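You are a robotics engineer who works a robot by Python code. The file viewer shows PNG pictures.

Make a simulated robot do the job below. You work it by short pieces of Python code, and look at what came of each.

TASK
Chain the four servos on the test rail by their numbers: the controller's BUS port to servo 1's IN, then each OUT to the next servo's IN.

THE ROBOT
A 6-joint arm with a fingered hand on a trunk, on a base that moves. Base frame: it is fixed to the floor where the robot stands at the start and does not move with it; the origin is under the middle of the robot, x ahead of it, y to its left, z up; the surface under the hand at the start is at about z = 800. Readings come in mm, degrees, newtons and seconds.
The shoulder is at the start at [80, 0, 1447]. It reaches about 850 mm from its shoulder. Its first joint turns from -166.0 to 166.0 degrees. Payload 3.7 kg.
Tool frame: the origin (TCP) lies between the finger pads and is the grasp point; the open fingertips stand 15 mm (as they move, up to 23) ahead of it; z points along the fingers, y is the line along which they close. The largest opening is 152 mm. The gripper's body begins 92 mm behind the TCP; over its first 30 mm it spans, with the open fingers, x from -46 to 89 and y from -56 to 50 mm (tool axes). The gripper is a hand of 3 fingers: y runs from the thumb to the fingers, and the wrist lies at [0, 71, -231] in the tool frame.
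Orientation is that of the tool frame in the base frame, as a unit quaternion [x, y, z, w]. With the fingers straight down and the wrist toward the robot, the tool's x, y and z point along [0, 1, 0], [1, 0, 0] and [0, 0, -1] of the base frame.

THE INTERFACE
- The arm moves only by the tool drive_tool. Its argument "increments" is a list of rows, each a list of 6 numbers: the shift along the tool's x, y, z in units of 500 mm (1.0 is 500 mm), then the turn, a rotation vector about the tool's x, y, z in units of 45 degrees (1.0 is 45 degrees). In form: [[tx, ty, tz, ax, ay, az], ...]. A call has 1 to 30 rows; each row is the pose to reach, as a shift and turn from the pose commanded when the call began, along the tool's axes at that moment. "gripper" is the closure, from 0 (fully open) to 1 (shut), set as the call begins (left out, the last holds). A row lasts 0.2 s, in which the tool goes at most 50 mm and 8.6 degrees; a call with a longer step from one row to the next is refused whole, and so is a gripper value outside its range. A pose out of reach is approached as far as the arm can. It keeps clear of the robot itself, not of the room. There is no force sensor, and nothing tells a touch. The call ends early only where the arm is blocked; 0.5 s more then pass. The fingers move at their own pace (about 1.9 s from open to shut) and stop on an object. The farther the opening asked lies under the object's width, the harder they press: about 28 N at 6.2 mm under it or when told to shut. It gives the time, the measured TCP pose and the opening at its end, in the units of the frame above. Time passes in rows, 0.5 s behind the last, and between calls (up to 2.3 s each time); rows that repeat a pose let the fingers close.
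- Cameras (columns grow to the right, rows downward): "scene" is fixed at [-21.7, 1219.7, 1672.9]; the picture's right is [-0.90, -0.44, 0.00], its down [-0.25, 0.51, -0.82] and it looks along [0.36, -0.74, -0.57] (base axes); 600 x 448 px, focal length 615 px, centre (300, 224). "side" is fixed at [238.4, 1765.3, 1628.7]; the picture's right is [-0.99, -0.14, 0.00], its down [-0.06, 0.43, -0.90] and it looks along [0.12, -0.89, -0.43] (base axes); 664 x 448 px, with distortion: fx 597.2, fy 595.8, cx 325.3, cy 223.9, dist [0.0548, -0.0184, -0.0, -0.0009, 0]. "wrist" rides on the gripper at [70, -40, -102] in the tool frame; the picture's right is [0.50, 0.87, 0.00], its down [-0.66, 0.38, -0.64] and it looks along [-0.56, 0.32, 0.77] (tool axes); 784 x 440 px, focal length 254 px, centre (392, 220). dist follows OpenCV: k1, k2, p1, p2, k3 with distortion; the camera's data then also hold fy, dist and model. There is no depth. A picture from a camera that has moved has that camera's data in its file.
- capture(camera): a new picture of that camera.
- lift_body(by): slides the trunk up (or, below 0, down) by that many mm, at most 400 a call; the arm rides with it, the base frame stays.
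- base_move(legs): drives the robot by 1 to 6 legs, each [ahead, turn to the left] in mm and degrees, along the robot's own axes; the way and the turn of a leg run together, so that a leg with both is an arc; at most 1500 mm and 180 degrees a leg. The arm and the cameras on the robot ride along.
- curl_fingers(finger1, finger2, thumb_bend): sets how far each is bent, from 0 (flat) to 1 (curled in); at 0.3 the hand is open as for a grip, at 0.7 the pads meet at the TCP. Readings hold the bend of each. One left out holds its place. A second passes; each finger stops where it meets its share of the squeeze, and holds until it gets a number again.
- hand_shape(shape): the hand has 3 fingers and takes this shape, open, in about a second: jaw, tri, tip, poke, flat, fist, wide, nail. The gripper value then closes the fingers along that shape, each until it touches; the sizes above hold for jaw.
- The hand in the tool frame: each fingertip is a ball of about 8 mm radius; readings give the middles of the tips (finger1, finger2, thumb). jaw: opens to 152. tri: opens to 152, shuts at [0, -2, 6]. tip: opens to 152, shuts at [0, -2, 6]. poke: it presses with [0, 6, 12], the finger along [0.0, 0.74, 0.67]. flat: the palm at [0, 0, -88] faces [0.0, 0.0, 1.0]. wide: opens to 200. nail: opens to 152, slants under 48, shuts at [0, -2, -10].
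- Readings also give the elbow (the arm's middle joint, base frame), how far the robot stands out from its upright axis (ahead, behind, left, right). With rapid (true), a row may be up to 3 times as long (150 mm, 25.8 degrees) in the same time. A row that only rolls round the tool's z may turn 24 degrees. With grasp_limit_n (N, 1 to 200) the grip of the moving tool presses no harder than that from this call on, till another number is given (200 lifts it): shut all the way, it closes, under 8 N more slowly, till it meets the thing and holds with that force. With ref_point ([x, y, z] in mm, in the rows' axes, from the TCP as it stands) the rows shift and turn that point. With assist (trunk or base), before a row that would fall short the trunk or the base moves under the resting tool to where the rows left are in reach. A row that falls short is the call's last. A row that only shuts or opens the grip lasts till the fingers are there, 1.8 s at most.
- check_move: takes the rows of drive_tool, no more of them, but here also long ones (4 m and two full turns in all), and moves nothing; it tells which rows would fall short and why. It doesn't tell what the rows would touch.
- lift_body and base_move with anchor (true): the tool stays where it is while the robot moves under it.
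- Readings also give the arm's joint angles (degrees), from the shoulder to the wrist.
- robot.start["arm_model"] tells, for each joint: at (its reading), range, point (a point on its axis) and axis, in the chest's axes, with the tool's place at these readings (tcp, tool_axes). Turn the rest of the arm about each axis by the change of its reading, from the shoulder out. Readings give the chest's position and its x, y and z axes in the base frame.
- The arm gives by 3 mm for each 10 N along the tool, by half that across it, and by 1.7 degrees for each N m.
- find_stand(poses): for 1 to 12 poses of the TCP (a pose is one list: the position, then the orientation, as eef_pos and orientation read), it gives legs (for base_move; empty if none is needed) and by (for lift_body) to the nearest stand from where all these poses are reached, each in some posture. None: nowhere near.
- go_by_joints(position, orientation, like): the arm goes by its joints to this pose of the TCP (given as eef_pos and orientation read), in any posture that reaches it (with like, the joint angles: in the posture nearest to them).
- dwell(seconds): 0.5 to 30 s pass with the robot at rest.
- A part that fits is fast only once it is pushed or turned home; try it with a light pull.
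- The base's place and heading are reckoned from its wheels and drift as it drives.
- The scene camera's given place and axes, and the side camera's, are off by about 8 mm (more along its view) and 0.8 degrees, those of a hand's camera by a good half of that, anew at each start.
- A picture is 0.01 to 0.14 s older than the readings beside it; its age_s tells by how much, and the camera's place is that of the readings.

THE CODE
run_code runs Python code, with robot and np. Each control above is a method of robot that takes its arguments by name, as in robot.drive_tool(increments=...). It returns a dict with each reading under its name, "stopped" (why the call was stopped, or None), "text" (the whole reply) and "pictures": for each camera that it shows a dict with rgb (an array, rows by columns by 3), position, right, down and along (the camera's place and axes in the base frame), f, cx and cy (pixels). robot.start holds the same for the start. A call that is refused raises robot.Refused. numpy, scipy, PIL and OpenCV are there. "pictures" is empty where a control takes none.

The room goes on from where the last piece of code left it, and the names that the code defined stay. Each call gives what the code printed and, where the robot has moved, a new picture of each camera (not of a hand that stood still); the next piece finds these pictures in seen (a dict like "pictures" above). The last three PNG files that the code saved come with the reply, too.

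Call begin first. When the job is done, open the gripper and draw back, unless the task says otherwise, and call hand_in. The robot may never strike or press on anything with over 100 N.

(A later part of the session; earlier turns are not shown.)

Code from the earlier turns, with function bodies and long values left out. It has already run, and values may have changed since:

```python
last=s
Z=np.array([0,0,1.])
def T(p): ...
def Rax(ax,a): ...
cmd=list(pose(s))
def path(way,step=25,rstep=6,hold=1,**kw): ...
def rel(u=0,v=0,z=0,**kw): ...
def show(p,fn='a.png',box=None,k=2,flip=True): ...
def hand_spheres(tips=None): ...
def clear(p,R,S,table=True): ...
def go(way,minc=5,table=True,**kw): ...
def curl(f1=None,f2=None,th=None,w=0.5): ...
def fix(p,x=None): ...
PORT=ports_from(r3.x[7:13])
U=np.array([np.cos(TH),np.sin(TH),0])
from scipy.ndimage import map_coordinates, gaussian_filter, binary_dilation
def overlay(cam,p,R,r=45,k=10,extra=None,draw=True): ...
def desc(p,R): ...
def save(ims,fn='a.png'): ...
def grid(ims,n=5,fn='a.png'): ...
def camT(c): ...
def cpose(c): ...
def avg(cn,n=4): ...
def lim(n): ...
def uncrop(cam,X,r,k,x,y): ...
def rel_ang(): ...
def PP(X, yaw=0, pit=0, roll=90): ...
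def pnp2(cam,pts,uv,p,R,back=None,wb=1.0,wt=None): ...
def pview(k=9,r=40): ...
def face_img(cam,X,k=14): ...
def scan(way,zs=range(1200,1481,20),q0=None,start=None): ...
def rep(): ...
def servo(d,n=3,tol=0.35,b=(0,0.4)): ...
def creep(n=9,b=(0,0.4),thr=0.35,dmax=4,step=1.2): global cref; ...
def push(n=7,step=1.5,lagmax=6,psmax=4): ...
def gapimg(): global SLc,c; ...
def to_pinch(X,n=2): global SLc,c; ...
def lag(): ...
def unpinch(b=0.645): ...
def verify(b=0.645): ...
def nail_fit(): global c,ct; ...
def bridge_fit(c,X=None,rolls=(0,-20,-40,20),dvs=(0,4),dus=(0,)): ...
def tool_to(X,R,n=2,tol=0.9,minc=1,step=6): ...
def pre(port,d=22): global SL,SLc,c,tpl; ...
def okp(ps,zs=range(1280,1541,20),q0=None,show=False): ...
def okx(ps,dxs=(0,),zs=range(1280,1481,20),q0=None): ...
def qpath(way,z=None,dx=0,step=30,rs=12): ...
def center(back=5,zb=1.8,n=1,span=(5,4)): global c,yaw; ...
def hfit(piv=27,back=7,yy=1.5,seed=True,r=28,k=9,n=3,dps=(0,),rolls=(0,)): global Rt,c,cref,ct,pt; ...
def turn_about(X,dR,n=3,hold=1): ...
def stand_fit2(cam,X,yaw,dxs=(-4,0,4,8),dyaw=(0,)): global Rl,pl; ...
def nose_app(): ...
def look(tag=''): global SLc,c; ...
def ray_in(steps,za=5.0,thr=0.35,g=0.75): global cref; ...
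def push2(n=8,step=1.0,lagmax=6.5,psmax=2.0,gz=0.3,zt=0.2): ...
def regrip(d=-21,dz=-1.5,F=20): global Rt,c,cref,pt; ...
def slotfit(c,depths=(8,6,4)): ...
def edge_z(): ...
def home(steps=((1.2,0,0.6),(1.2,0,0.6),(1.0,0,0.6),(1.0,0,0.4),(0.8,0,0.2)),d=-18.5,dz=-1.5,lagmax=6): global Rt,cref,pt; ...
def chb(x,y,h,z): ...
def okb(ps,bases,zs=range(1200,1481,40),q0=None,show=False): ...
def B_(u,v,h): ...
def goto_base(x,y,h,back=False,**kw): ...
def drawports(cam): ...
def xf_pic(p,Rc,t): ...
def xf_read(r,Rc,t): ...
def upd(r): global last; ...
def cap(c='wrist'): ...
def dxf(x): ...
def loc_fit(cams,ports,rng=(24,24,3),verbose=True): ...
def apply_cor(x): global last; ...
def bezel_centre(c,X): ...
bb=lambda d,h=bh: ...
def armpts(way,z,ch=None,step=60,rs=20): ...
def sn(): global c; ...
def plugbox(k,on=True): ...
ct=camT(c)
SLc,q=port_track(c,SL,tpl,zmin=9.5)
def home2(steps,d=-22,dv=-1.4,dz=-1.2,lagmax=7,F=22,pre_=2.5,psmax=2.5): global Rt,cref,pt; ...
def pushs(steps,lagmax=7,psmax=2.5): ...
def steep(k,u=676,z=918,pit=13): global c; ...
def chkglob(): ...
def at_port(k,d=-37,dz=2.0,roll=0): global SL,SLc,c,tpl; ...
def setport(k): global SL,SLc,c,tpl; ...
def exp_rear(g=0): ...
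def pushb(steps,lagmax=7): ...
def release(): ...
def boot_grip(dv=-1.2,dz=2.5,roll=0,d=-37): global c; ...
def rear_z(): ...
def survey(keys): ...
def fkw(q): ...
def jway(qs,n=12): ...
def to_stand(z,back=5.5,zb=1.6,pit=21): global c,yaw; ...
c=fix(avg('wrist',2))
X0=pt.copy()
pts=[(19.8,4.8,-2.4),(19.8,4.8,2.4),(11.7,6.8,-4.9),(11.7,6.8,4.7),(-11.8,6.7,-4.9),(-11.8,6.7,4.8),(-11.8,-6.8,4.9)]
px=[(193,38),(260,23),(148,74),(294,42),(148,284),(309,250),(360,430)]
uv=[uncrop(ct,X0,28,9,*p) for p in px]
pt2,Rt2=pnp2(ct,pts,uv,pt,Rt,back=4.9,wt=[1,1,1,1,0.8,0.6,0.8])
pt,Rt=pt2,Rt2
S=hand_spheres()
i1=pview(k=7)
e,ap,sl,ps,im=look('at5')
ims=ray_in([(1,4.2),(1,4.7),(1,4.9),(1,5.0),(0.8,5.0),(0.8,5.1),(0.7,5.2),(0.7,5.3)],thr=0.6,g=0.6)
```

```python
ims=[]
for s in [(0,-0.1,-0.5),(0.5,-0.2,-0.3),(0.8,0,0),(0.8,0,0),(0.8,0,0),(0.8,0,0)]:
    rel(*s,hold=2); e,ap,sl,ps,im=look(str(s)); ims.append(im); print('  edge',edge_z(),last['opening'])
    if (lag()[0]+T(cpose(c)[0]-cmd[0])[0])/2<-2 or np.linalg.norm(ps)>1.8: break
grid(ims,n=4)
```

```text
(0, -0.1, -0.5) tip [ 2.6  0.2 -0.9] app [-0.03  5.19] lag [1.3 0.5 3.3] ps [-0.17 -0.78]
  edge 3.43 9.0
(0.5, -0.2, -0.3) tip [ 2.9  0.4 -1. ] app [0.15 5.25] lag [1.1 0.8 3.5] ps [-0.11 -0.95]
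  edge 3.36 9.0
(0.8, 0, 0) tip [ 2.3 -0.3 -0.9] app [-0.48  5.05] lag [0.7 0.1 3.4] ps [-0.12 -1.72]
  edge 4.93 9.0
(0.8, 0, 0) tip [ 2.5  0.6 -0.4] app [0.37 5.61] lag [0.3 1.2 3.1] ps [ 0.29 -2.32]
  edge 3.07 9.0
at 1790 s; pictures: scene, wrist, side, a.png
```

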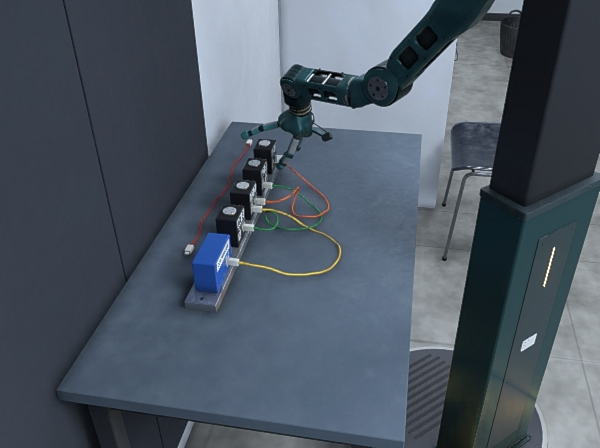

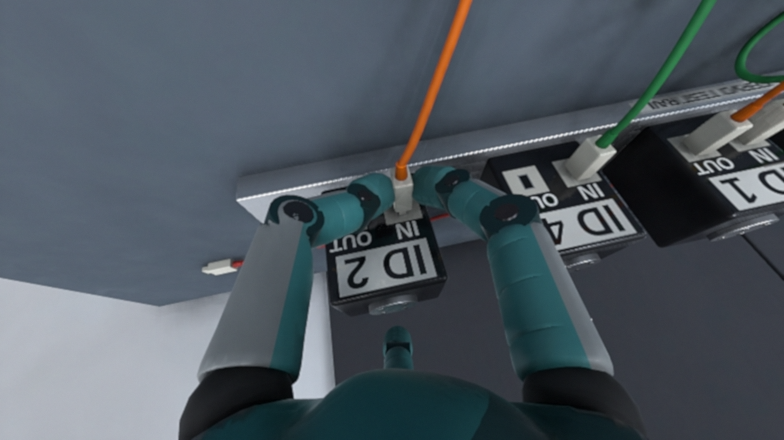

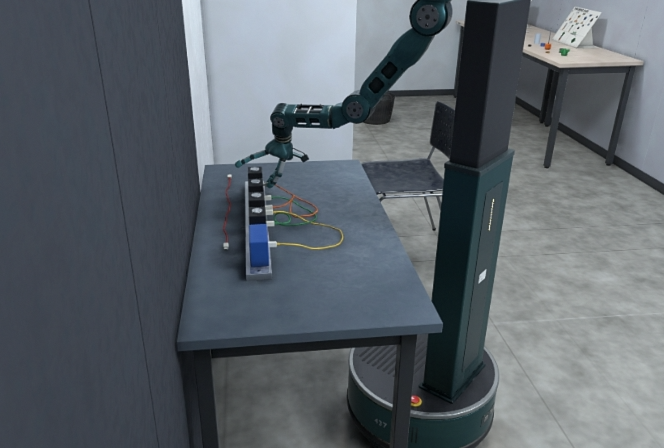

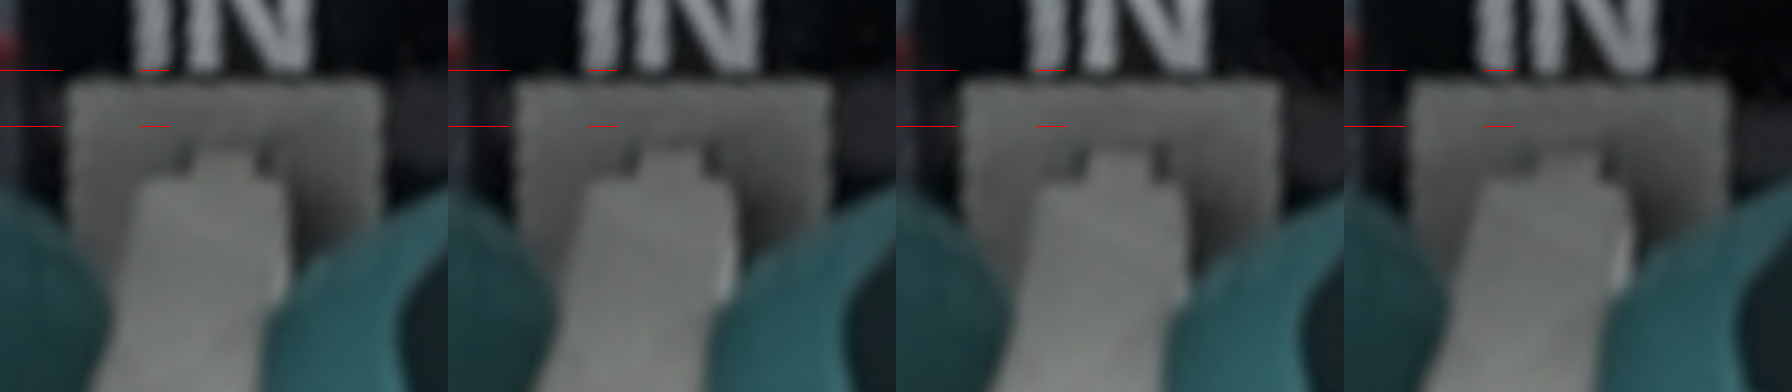

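```python
ims=[]
for s in [(-2,0,0.5),(-2,0,0.8)]:
    rel(*s,hold=2); e,ap,sl,ps,im=look(str(s)); ims.append(im)
c=fix(avg('wrist',5)); ct=camT(c); X0=pt.copy()
grid(ims,n=4); save([overlay(ct,pt,Rt,r=28,k=9),overlay(ct,pt,Rt,r=28,k=9,draw=False)],'b.png')
```

```text
(-2, 0, 0.5) tip [1.5 1.1 0. ] app [1.   5.47] lag [1.  0.9 2.3] ps [ 0.56 -1.72]
(-2, 0, 0.8) tip [-0.7  0.6  0.6] app [0.67 4.89] lag [1.6 0.6 2.8] ps [ 0.32 -1.7 ]
at 1791 s; pictures: scene, wrist, side, a.png, b.png
```

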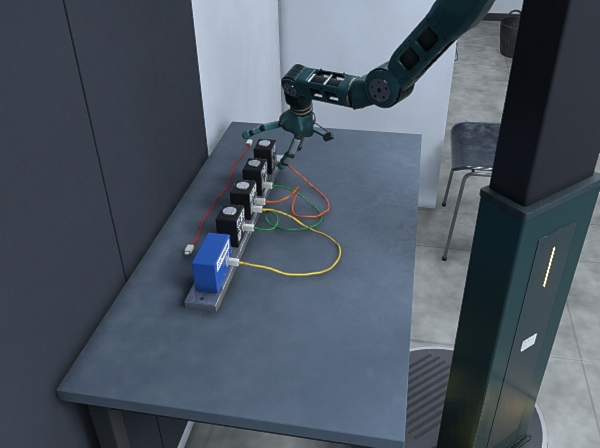

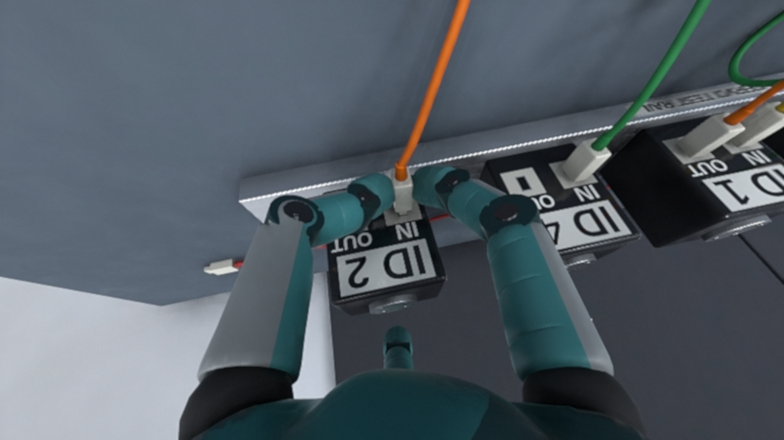

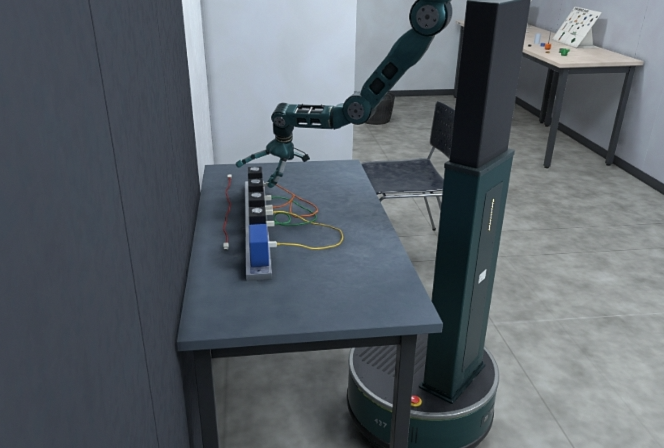

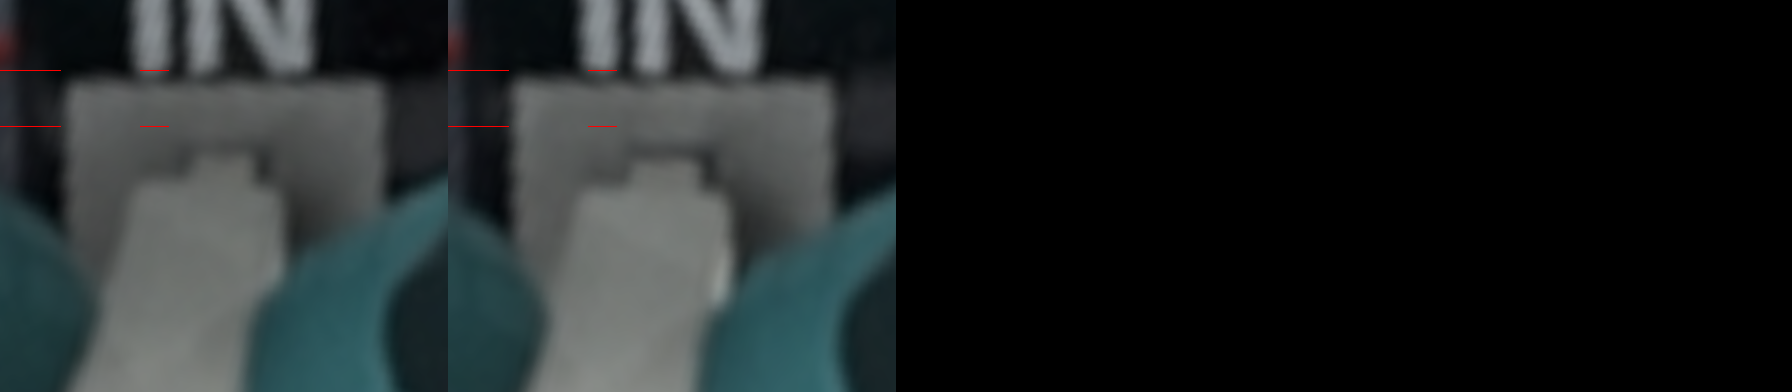

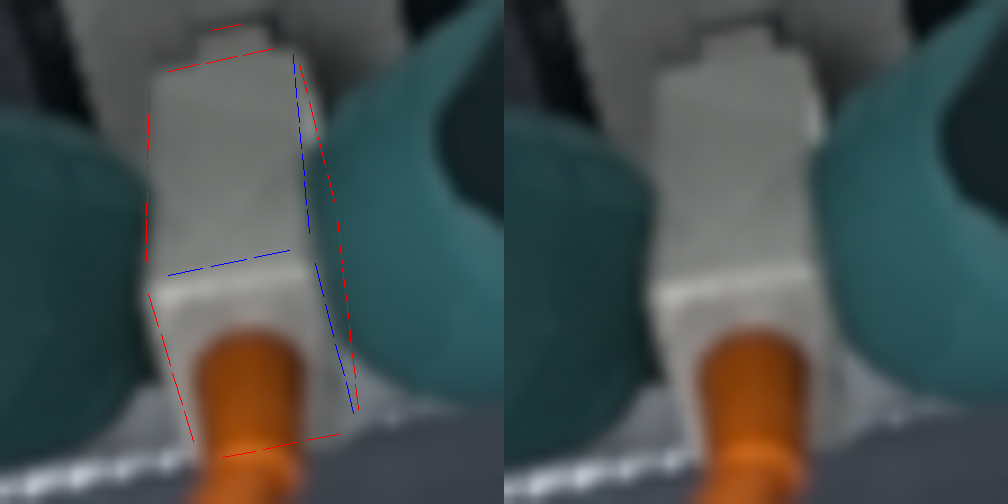

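```python
px=[(199,38),(267,24),(153,73),(299,46),(144,301),(311,272),(356,446)]
uv=[uncrop(ct,X0,28,9,*p) for p in px]
pt,Rt=pnp2(ct,pts,uv,pt,Rt,back=4.3,wt=[1,1,1,1,0.8,0.6,0.3]); print(pt,rel_ang(),((np.array(last['fingertips'])[[0,2]]-pt)@Rt).round(1)); cref=c
i1=overlay(ct,pt,Rt,r=28,k=9)
ph,Rh=cpose(c); print('world attitude',desc(Rh@pt+ph,Rh@Rt)); off=cmd[0]-ph
rel(-2,0,0,hold=0)
p,R=PP(SLc-5*U+1.2*Z); path([(p+off,R)],step=3,rstep=2,hold=2)
ims=ray_in([(0.8,4.0),(1,4.4),(1,4.6),(0.8,4.6),(0.7,4.7),(0.7,4.7),(0.7,4.8)],thr=0.5,g=0.6)
grid(ims,n=4); save([i1],'b.png')
```

```text
res [ 0.   0.5 -0.   0.4 -0.1 -0.5  0.1 -0.6  0.   0.2 -0.1  0.2 -0.  -0.1  0.1]
[ 6.06 -0.04 13.46] [ 2.4  1.1 79.4] [[ -3.7   4.8 -10.3]
 [ -4.    4.6  13.6]]
world attitude (array([ 645.76, -282.34,  846.15]), array([-1.46,  1.76, 90.61]))
start tip [-5.1  0.7  1.5] app [1.34 3.28] lag [0.9 2.  2.6] ps [0.13 0.18]
du 0.8 tip [-3.9 -1.4  1.7] app [-0.89  4.09] lag [ 1.6 -0.   3.4] ps [-0.   -0.13]
du 1 tip [-1.7  0.2 -0.2] app [0.47 3.52] lag [1.5 0.2 2. ] ps [ 0.   -0.06]
du 1 tip [-1.5  0.2  0.5] app [0.42 4.28] lag [1.4 1.  2.5] ps [-0.04 -0.12]
du 0.8 tip [-0.6 -0.9  0. ] app [-0.73  4.35] lag [ 1.6 -0.5  2.1] ps [-0.03 -0.13]
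du 0.7 tip [-0.3  0.3  0.1] app [0.36 4.61] lag [0.9 1.6 1.8] ps [ 0.15 -0.22]
du 0.7 tip [-0.3  0.2  0.2] app [0.31 4.68] lag [0.3 1.8 2.2] ps [ 0.17 -0.23]
du 0.7 tip [ 0.6  0.4 -1. ] app [0.42 3.97] lag [-0.2  1.1  2.3] ps [ 0.22 -0.78]
at 1797 s; pictures: scene, wrist, side, a.png, b.png
```

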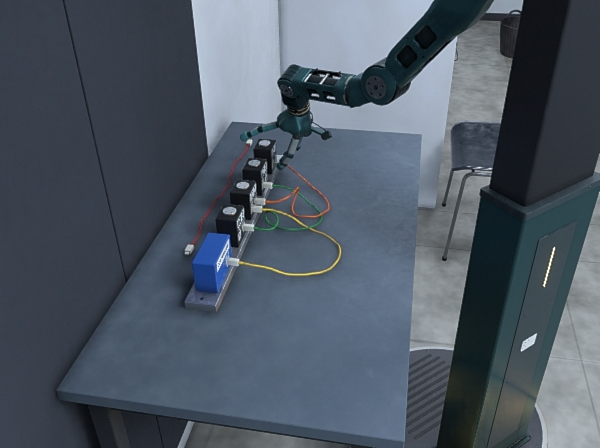

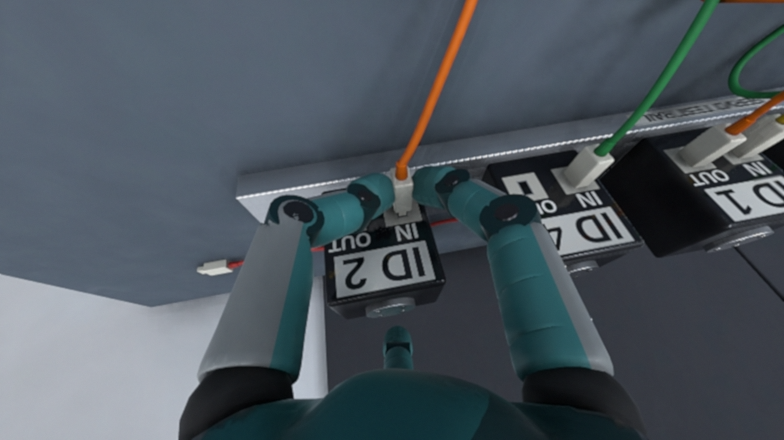

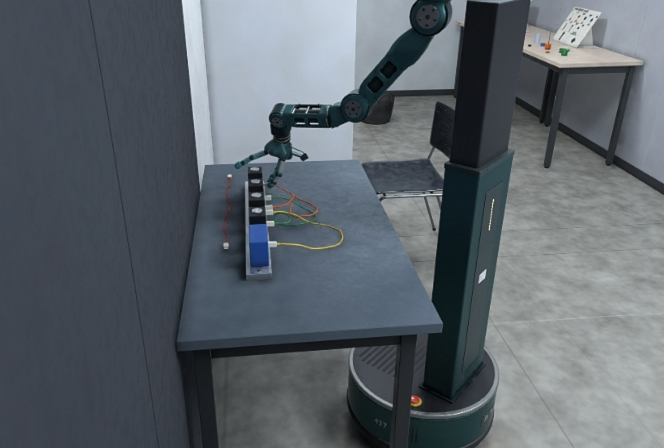

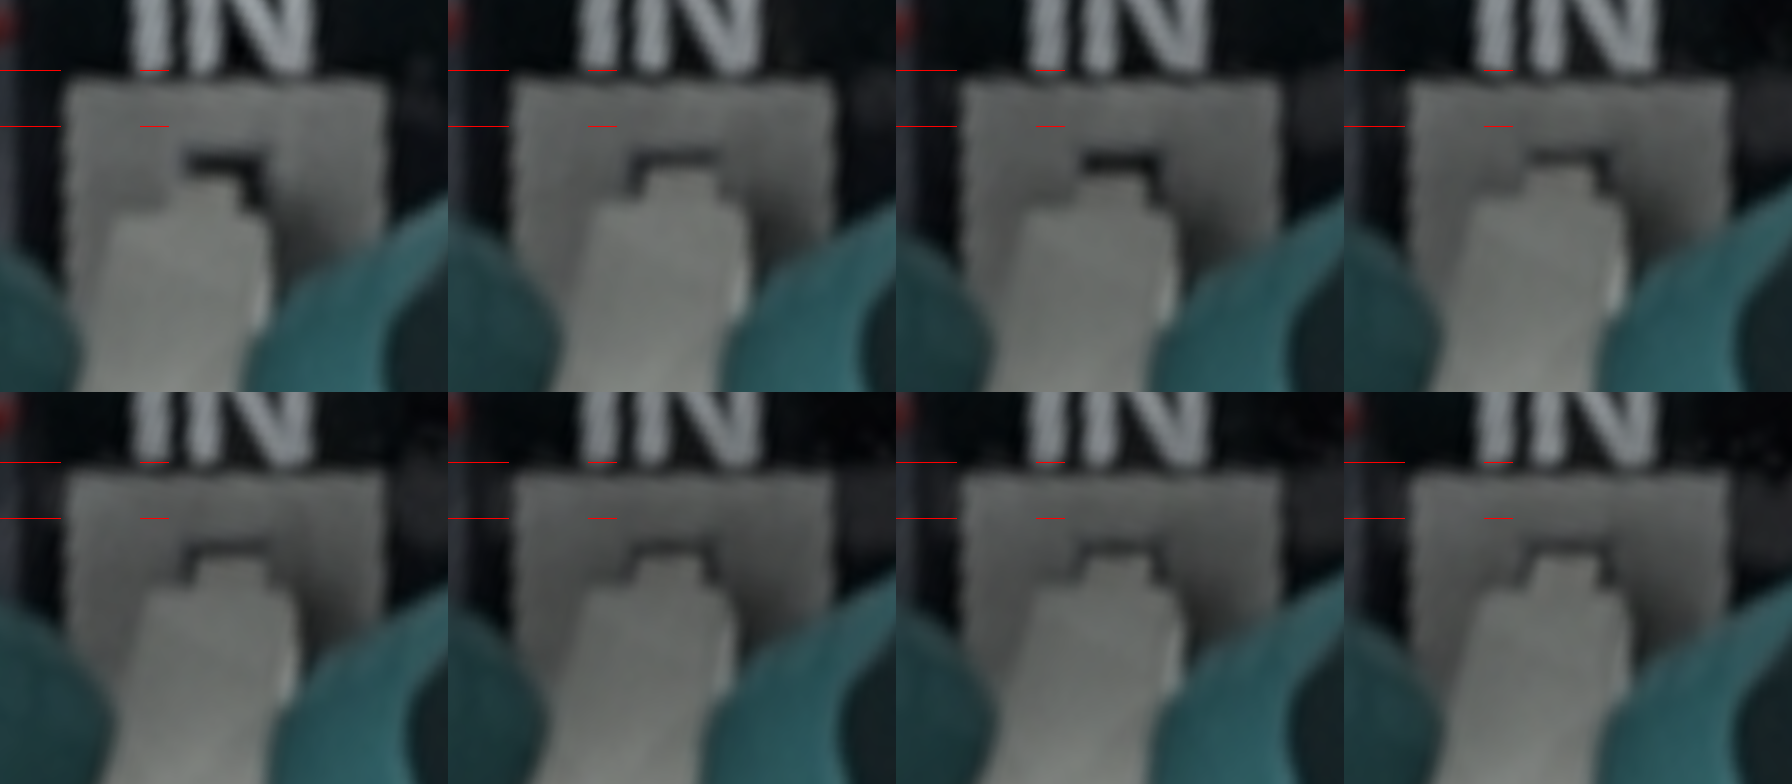

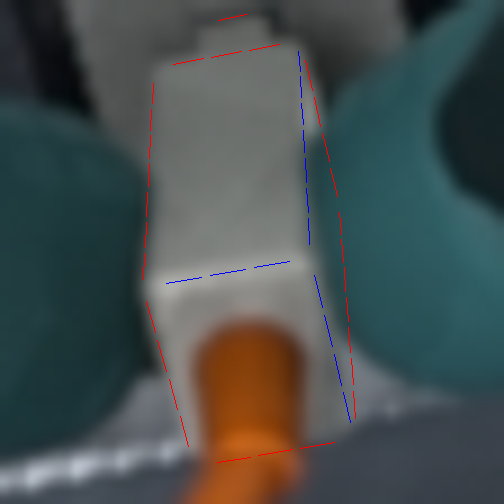

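```python
ims=[]
for s in [(0,-0.2,0.5),(0,0,0.5),(0.2,0,0.4),(0.3,0,0.3)]:
    rel(*s,hold=2); e,ap,sl,ps,im=look(str(s)); ims.append(im); print('  edge',edge_z(),last['opening'])
    if ap[1]>5.3 or np.linalg.norm(ps)>1.5: break
grid(ims,n=4)
```

```text
(0, -0.2, 0.5) tip [-0.9 -0.6 -0.2] app [-0.47  3.95] lag [-0.6  0.3  1.4] ps [-0.09 -0.6 ]
  edge 4.29 9.0
(0, 0, 0.5) tip [ 0.9 -0.5  0. ] app [-0.52  5.2 ] lag [1.3 0.8 2.5] ps [-0.08  0.02]
  edge 4.29 9.0
(0.2, 0, 0.4) tip [ 0.1 -1.4  0.3] app [-1.31  5.08] lag [0.  0.1 1.2] ps [-0.33 -0.16]
  edge 4.29 9.0
(0.3, 0, 0.3) tip [ 1.1 -1.2  1.4] app [-1.22  6.66] lag [ 0.5 -0.5  2.5] ps [-0.24  0.08]
  edge 3.07 9.0
at 1800 s; pictures: scene, wrist, side, a.png
```

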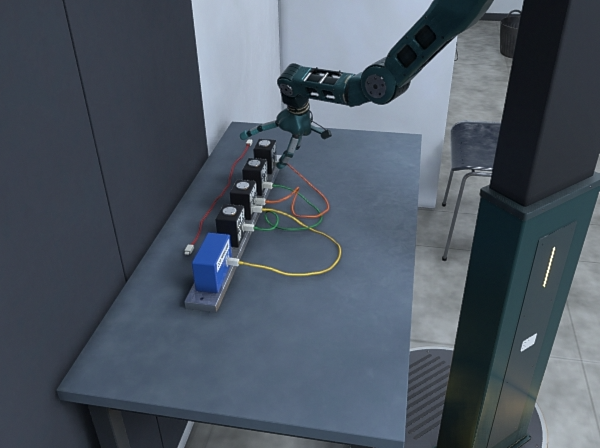

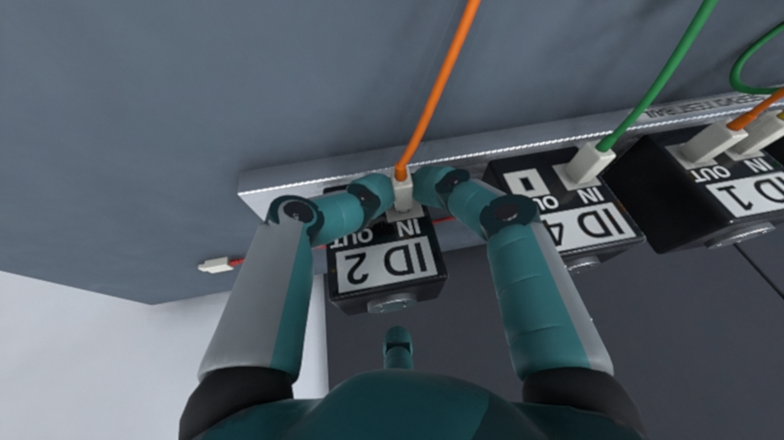

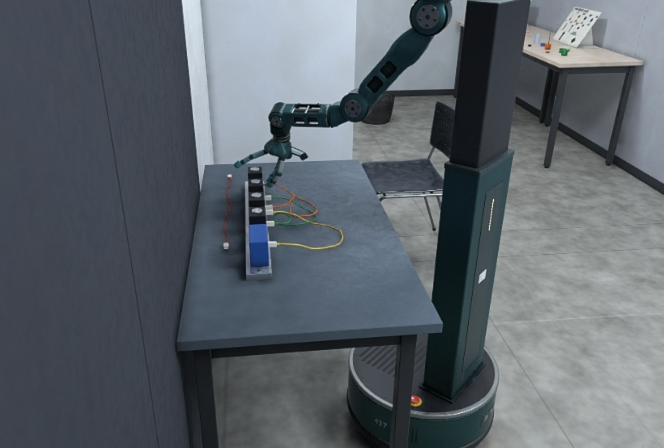

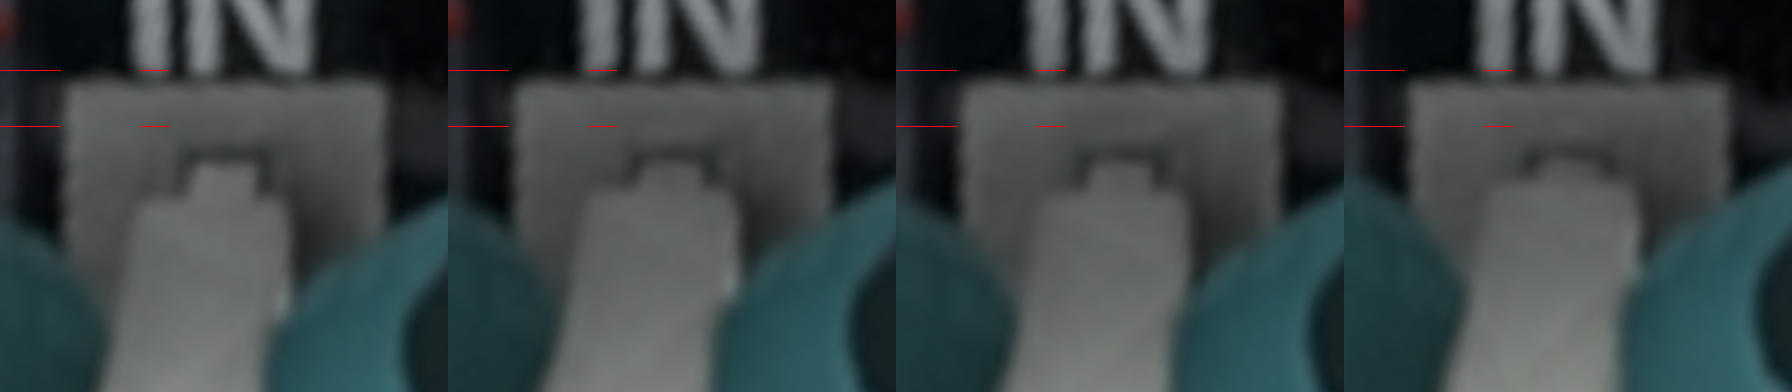

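```python
ims=[]
for s in [(0.8,0.2,-0.1),(0.8,0.2,-0.1),(0.8,0,0),(0.8,0,0),(0.7,0,0),(0.7,0,0)]:
    rel(*s,hold=2); e,ap,sl,ps,im=look(str(s)); ims.append(im); print('  edge',edge_z(),rear_z(),exp_rear(4.5),last['opening'])
    if (lag()[0]+T(cpose(c)[0]-cmd[0])[0])/2<-2.5 or np.linalg.norm(ps)>1.5: break
grid(ims,n=4)
```

```text
(0.8, 0.2, -0.1) tip [ 2.  -0.9  0.3] app [-1.1   6.12] lag [1.1 0.1 1.4] ps [-0.21 -0.53]
  edge 4.43 -16.14 -13.9 9.0
(0.8, 0.2, -0.1) tip [ 2.  -0.9  0.4] app [-1.1   6.19] lag [ 0.3 -0.1  1.5] ps [-0.22 -0.53]
  edge 4.36 -16.07 -13.9 9.0
(0.8, 0, 0) tip [ 4.1 -0.6  0.6] app [-1.01  7.61] lag [ 1.3 -0.3  2.6] ps [-0.08 -3.02]
  edge 4.43 -16.57 -14.5 8.6
at 1802 s; pictures: scene, wrist, side, a.png
```

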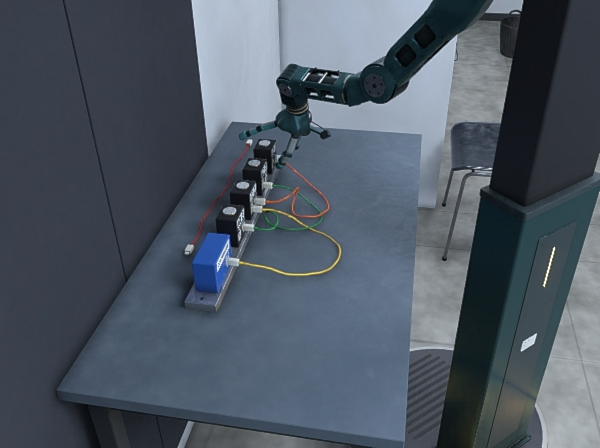

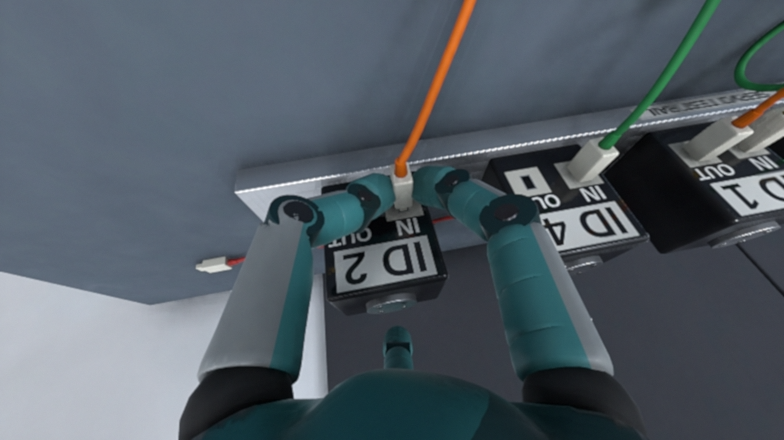

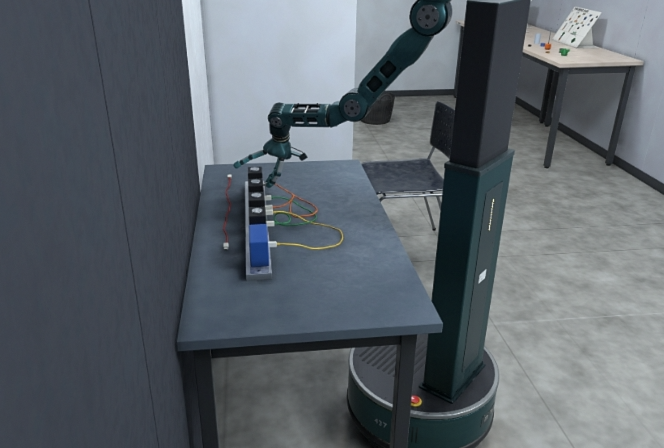

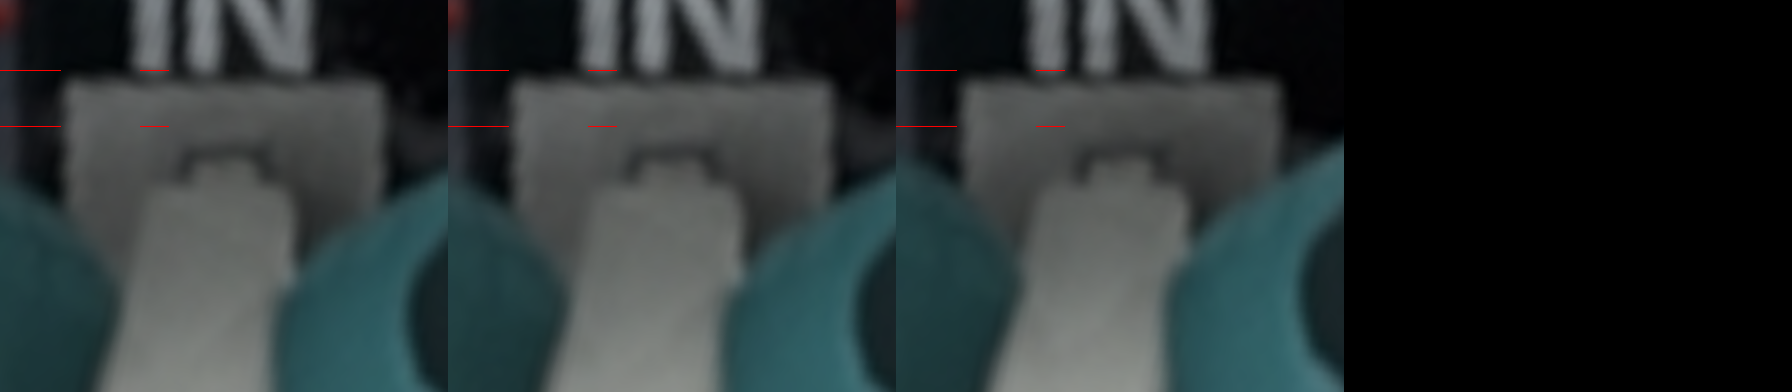

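```python
def body_z():
    g=face_img(c,SLc,k=14).astype(float).mean(2); pr=gaussian_filter(np.r_['1',g[:,int(11.8*14):int(12.8*14)],g[:,int(19.2*14):int(20.0*14)]].mean(1),2); d=np.gradient(pr); z=16-np.arange(len(pr))/14
    m=(z>0.5)&(z<7.5); return round(z[m][np.argmax(d[m])],2)
ims=[]; cref=c
for s in [(-0.4,0.2,0.6),(0,0,0.6),(0.2,0,0.5),(0.4,0,0.3),(0.5,0,0)]:
    rel(*s,hold=2); e,ap,sl,ps,im=look(str(s)); ims.append(im); print('  edge',edge_z(),'body',body_z(),rear_z(),exp_rear(6),last['opening'])
    if np.linalg.norm(ps)>1.5: break
grid(ims,n=4)
```

```text
(-0.4, 0.2, 0.6) tip [ 3.8 -0.6  0.4] app [-0.92  7.25] lag [ 1.3 -0.5  1.8] ps [-0.07  0.25]
  edge 4.43 body 2.64 -16.93 -15.8 8.5
(0, 0, 0.6) tip [ 2.5 -0.7  1.5] app [-0.95  7.55] lag [ 0.7 -0.3  1.3] ps [0.04 0.74]
  edge 4.36 body 2.71 -16.29 -15.8 8.5
(0.2, 0, 0.5) tip [ 3.7 -0.5  2. ] app [-0.88  8.74] lag [ 0.7 -0.1  2. ] ps [0.25 0.91]
  edge 4.43 body 3.36 -14.29 -16.1 8.5
(0.4, 0, 0.3) tip [3.9 0.5 2.4] app [0.11 9.3 ] lag [0.8 0.6 1.5] ps [1.2  0.89]
  edge 4.36 body 3.29 -13.71 -16.3 8.5
(0.5, 0, 0) tip [4.3 0.5 2.3] app [0.11 9.39] lag [0.6 0.6 1.4] ps [1.38 0.67]
  edge 4.36 body 3.36 -13.57 -16.4 8.5
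at 1806 s; pictures: scene, wrist, side, a.png
```

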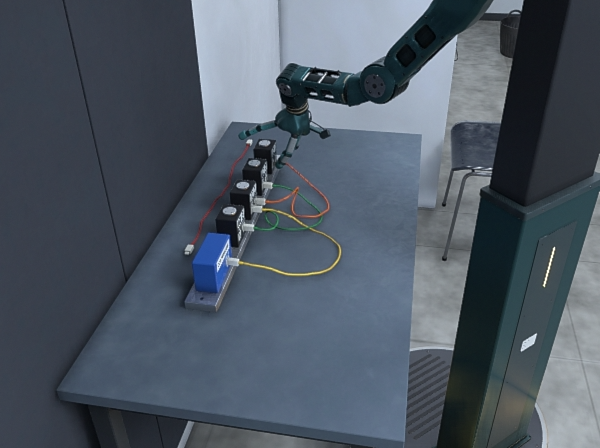

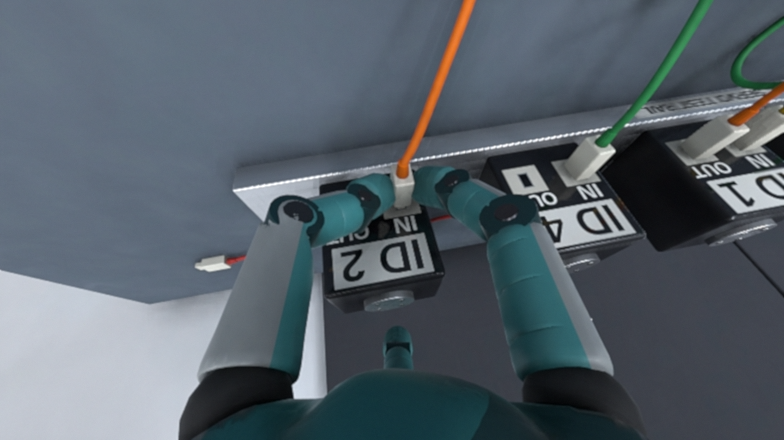

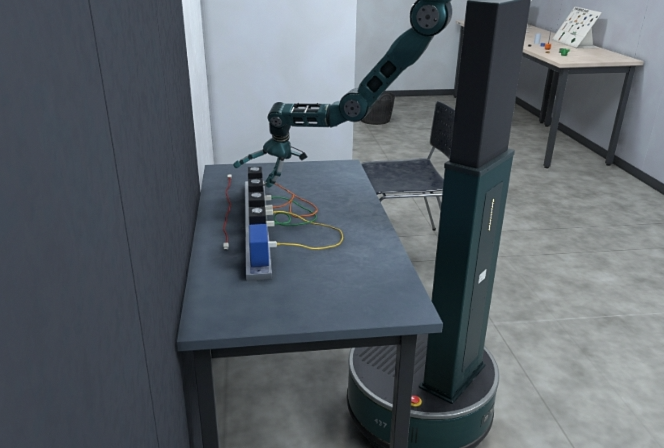

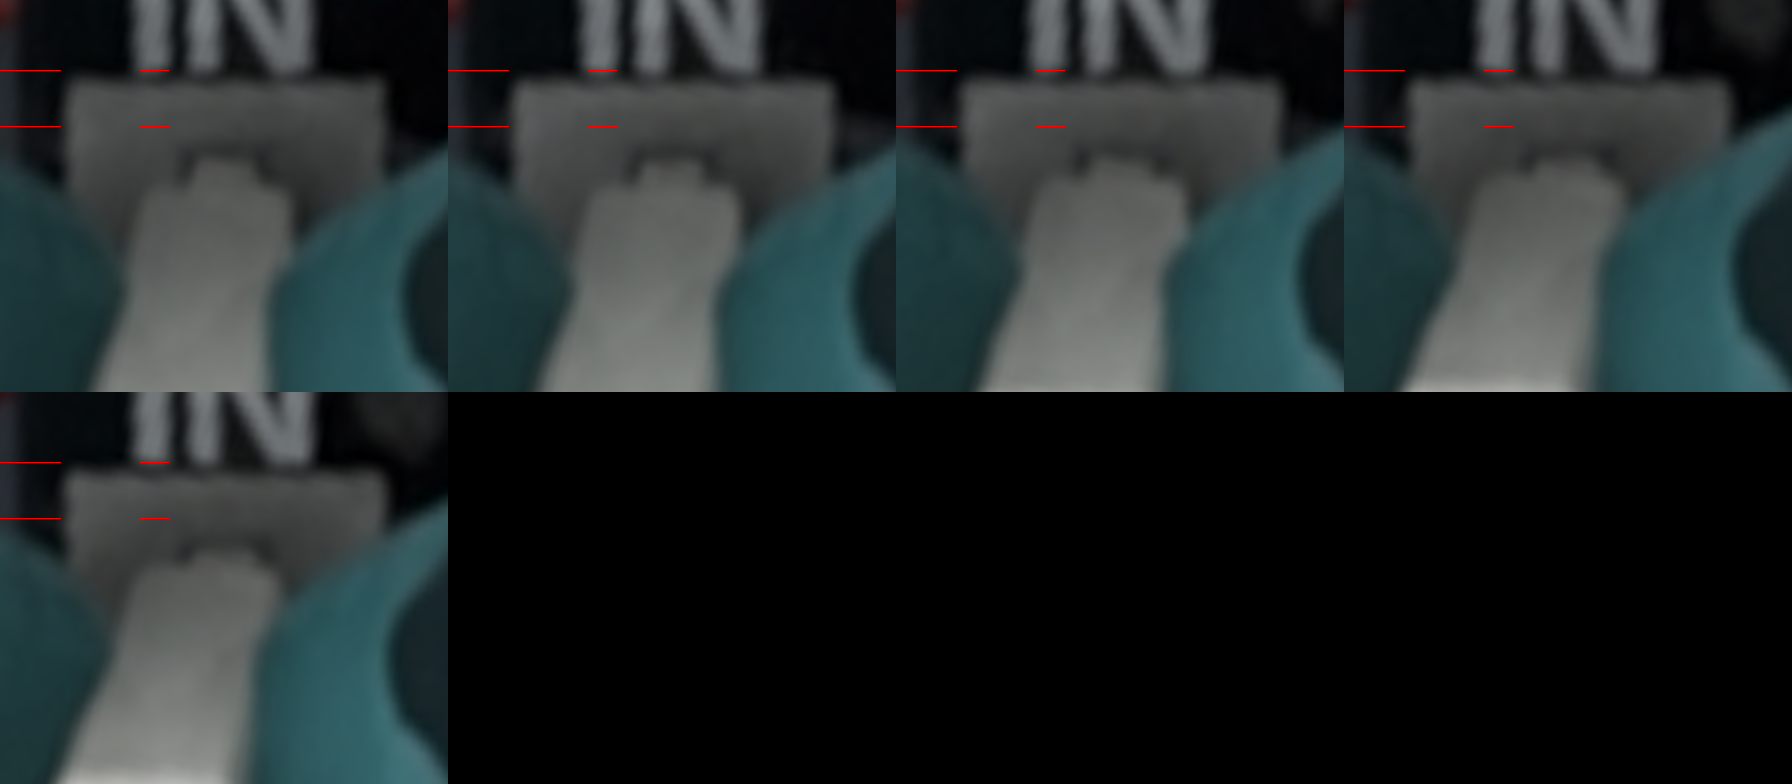

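```python
ims=[]; cref=c
def lk(tag):
    e,ap,sl,ps,im=look(tag); ims.append(im); print('  edge',edge_z(),'body',body_z(),'rear',rear_z(),exp_rear(6),last['opening']); return ps
rel(0.3,-0.8,-0.6,hold=2); lk('centre')
lim(9); curl(0.72,None,0.684,w=0); lk('9N')
grid(ims,n=4); show(c,'b.png',box=(350,150,460,240),k=8)
```

```text
centre tip [ 5.  -0.2  2.1] app [-0.76  9.61] lag [0.9 1.  2.4] ps [-0.44  0.3 ]
  edge 4.14 body 3.64 rear -13.0 -16.4 8.5
bend [0.66, 0.0, 0.68] tips [[11.5, 7.0, 8.5], [-98.8, 56.5, -13.7], [0.4, -11.8, 5.6]]
9N tip [ 5.1 -0.2  1.9] app [-0.77  9.46] lag [1.1 1.  2.2] ps [-4.03  0.74]
  edge 4.07 body 3.43 rear -13.21 -16.4 7.9
at 1808 s; pictures: scene, wrist, side, a.png, b.png
```

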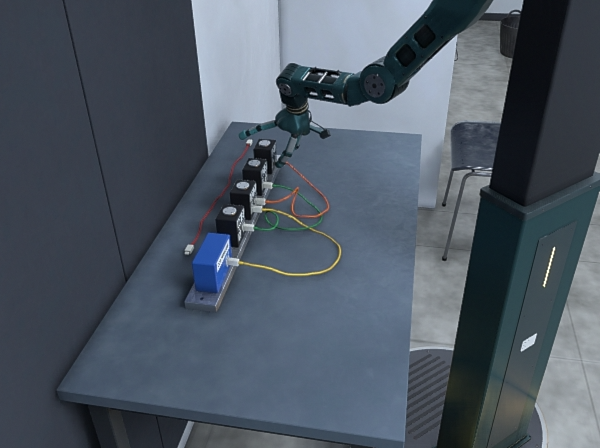

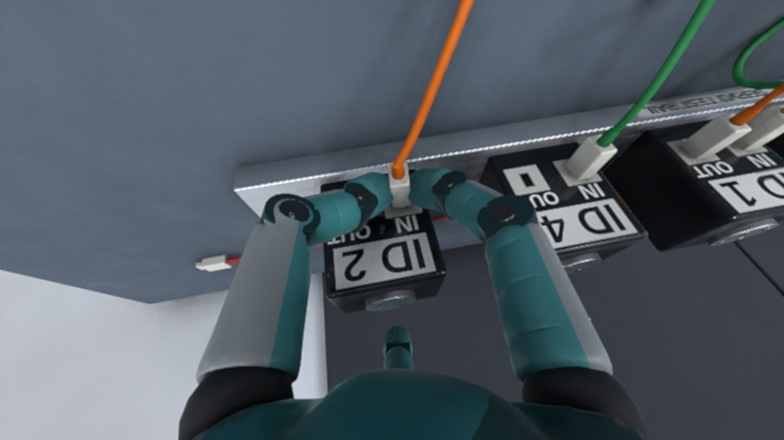

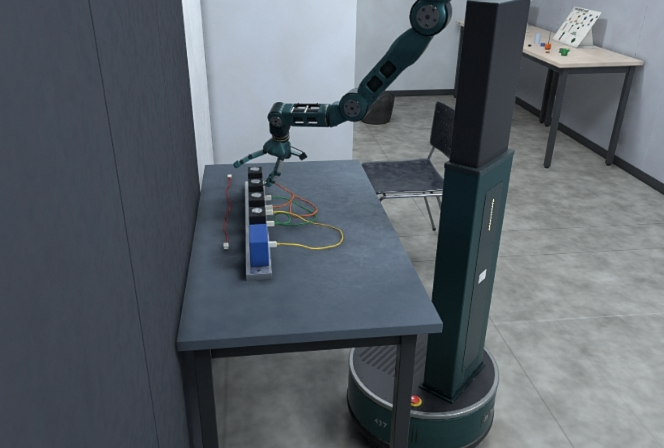

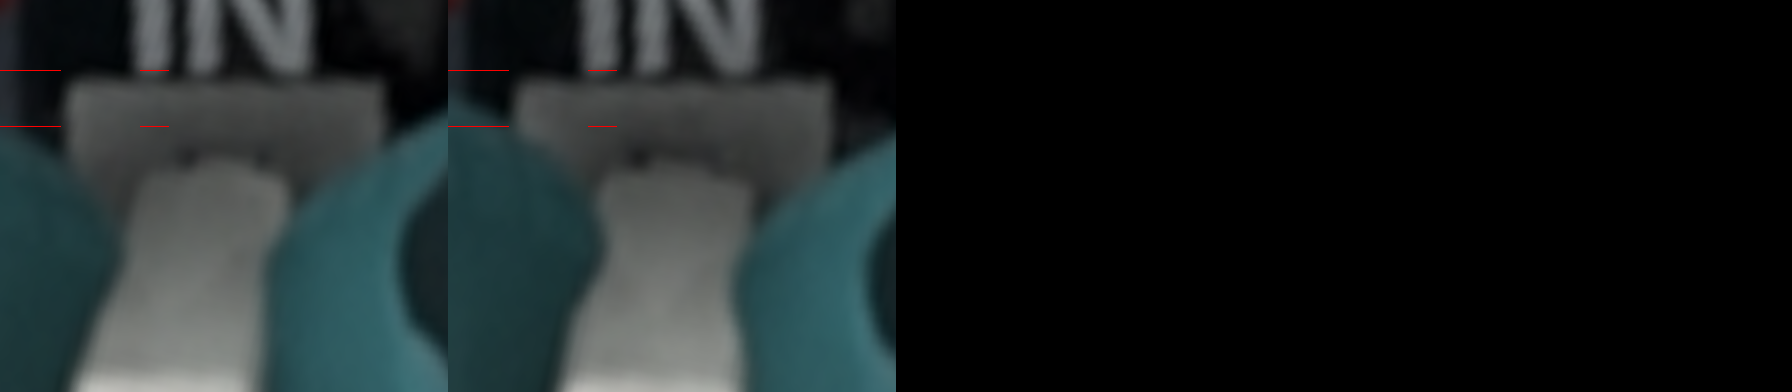

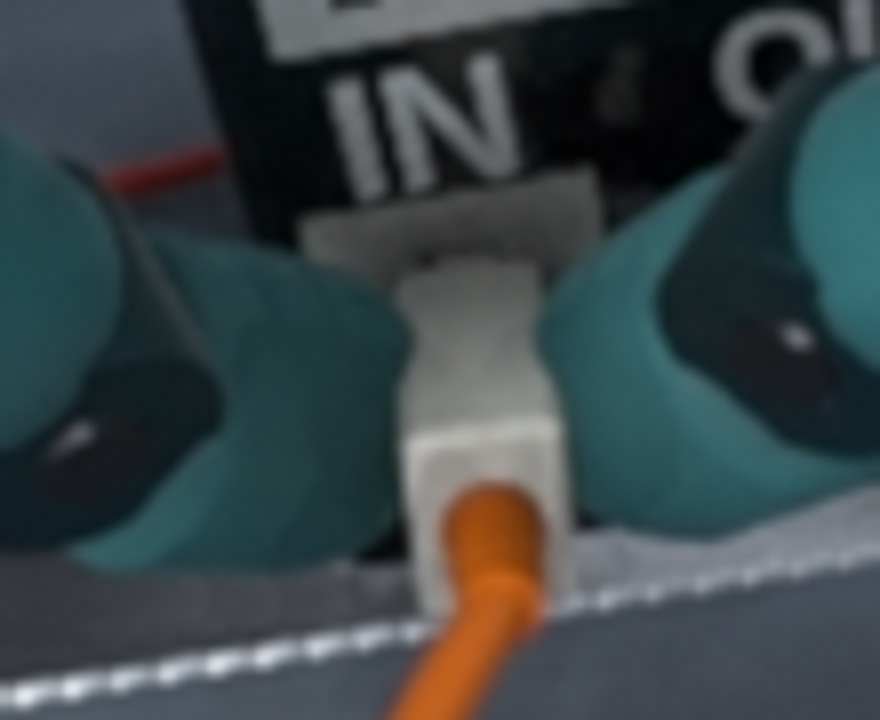

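```python
ims=[]; cref=c
ph,Rh=cpose(c); Xa=SLc-15*U+0.8*Z+(cmd[0]-ph)
turn_about(Xa,Rax(U,-5),n=2,hold=2); lk('unroll')
for s in [(0.5,-0.3,-0.6),(0.7,0,-0.3),(0.7,0,0),(0.7,0,0),(0.7,0,0)]:
    rel(*s,hold=2); ps=lk(str(s))
    if np.linalg.norm(ps)>2.0: break
grid(ims,n=4)
```

```text
unroll tip [5.4 1.  3. ] app [ 1.11 10.72] lag [1.2 2.  3.7] ps [0.6  0.86]
  edge 4.5 body 4.14 rear -11.07 -17.0 7.6
(0.5, -0.3, -0.6) tip [4.6 0.  2.3] app [0.22 9.61] lag [-0.   0.9  2.5] ps [-0.23  0.14]
  edge 4.29 body 3.71 rear -13.14 -16.7 7.6
(0.7, 0, -0.3) tip [ 5.6 -0.5  1.2] app [-0.39  9.11] lag [-0.3  0.9  2.6] ps [-0.87 -0.11]
  edge 4.07 body 3.43 rear -14.07 -16.6 7.6
(0.7, 0, 0) tip [ 5.8 -0.8  1.7] app [-0.68  9.76] lag [0.4 1.1 2.5] ps [-0.94 -0.07]
  edge 4.07 body 3.57 rear -13.07 -16.9 7.7
(0.7, 0, 0) tip [ 6.1 -1.2  2.1] app [-1.16 10.26] lag [-0.   0.7  2.8] ps [-1.06  0.22]
  edge 4.21 body 3.93 rear -12.14 -17.1 7.8
(0.7, 0, 0) tip [ 7.1 -0.9  2.5] app [-0.9  11.29] lag [-0.1  0.3  4. ] ps [-0.83  0.87]
  edge 4.5 body 4.36 rear -10.36 -17.3 7.8
at 1813 s; pictures: scene, wrist, side, a.png
```

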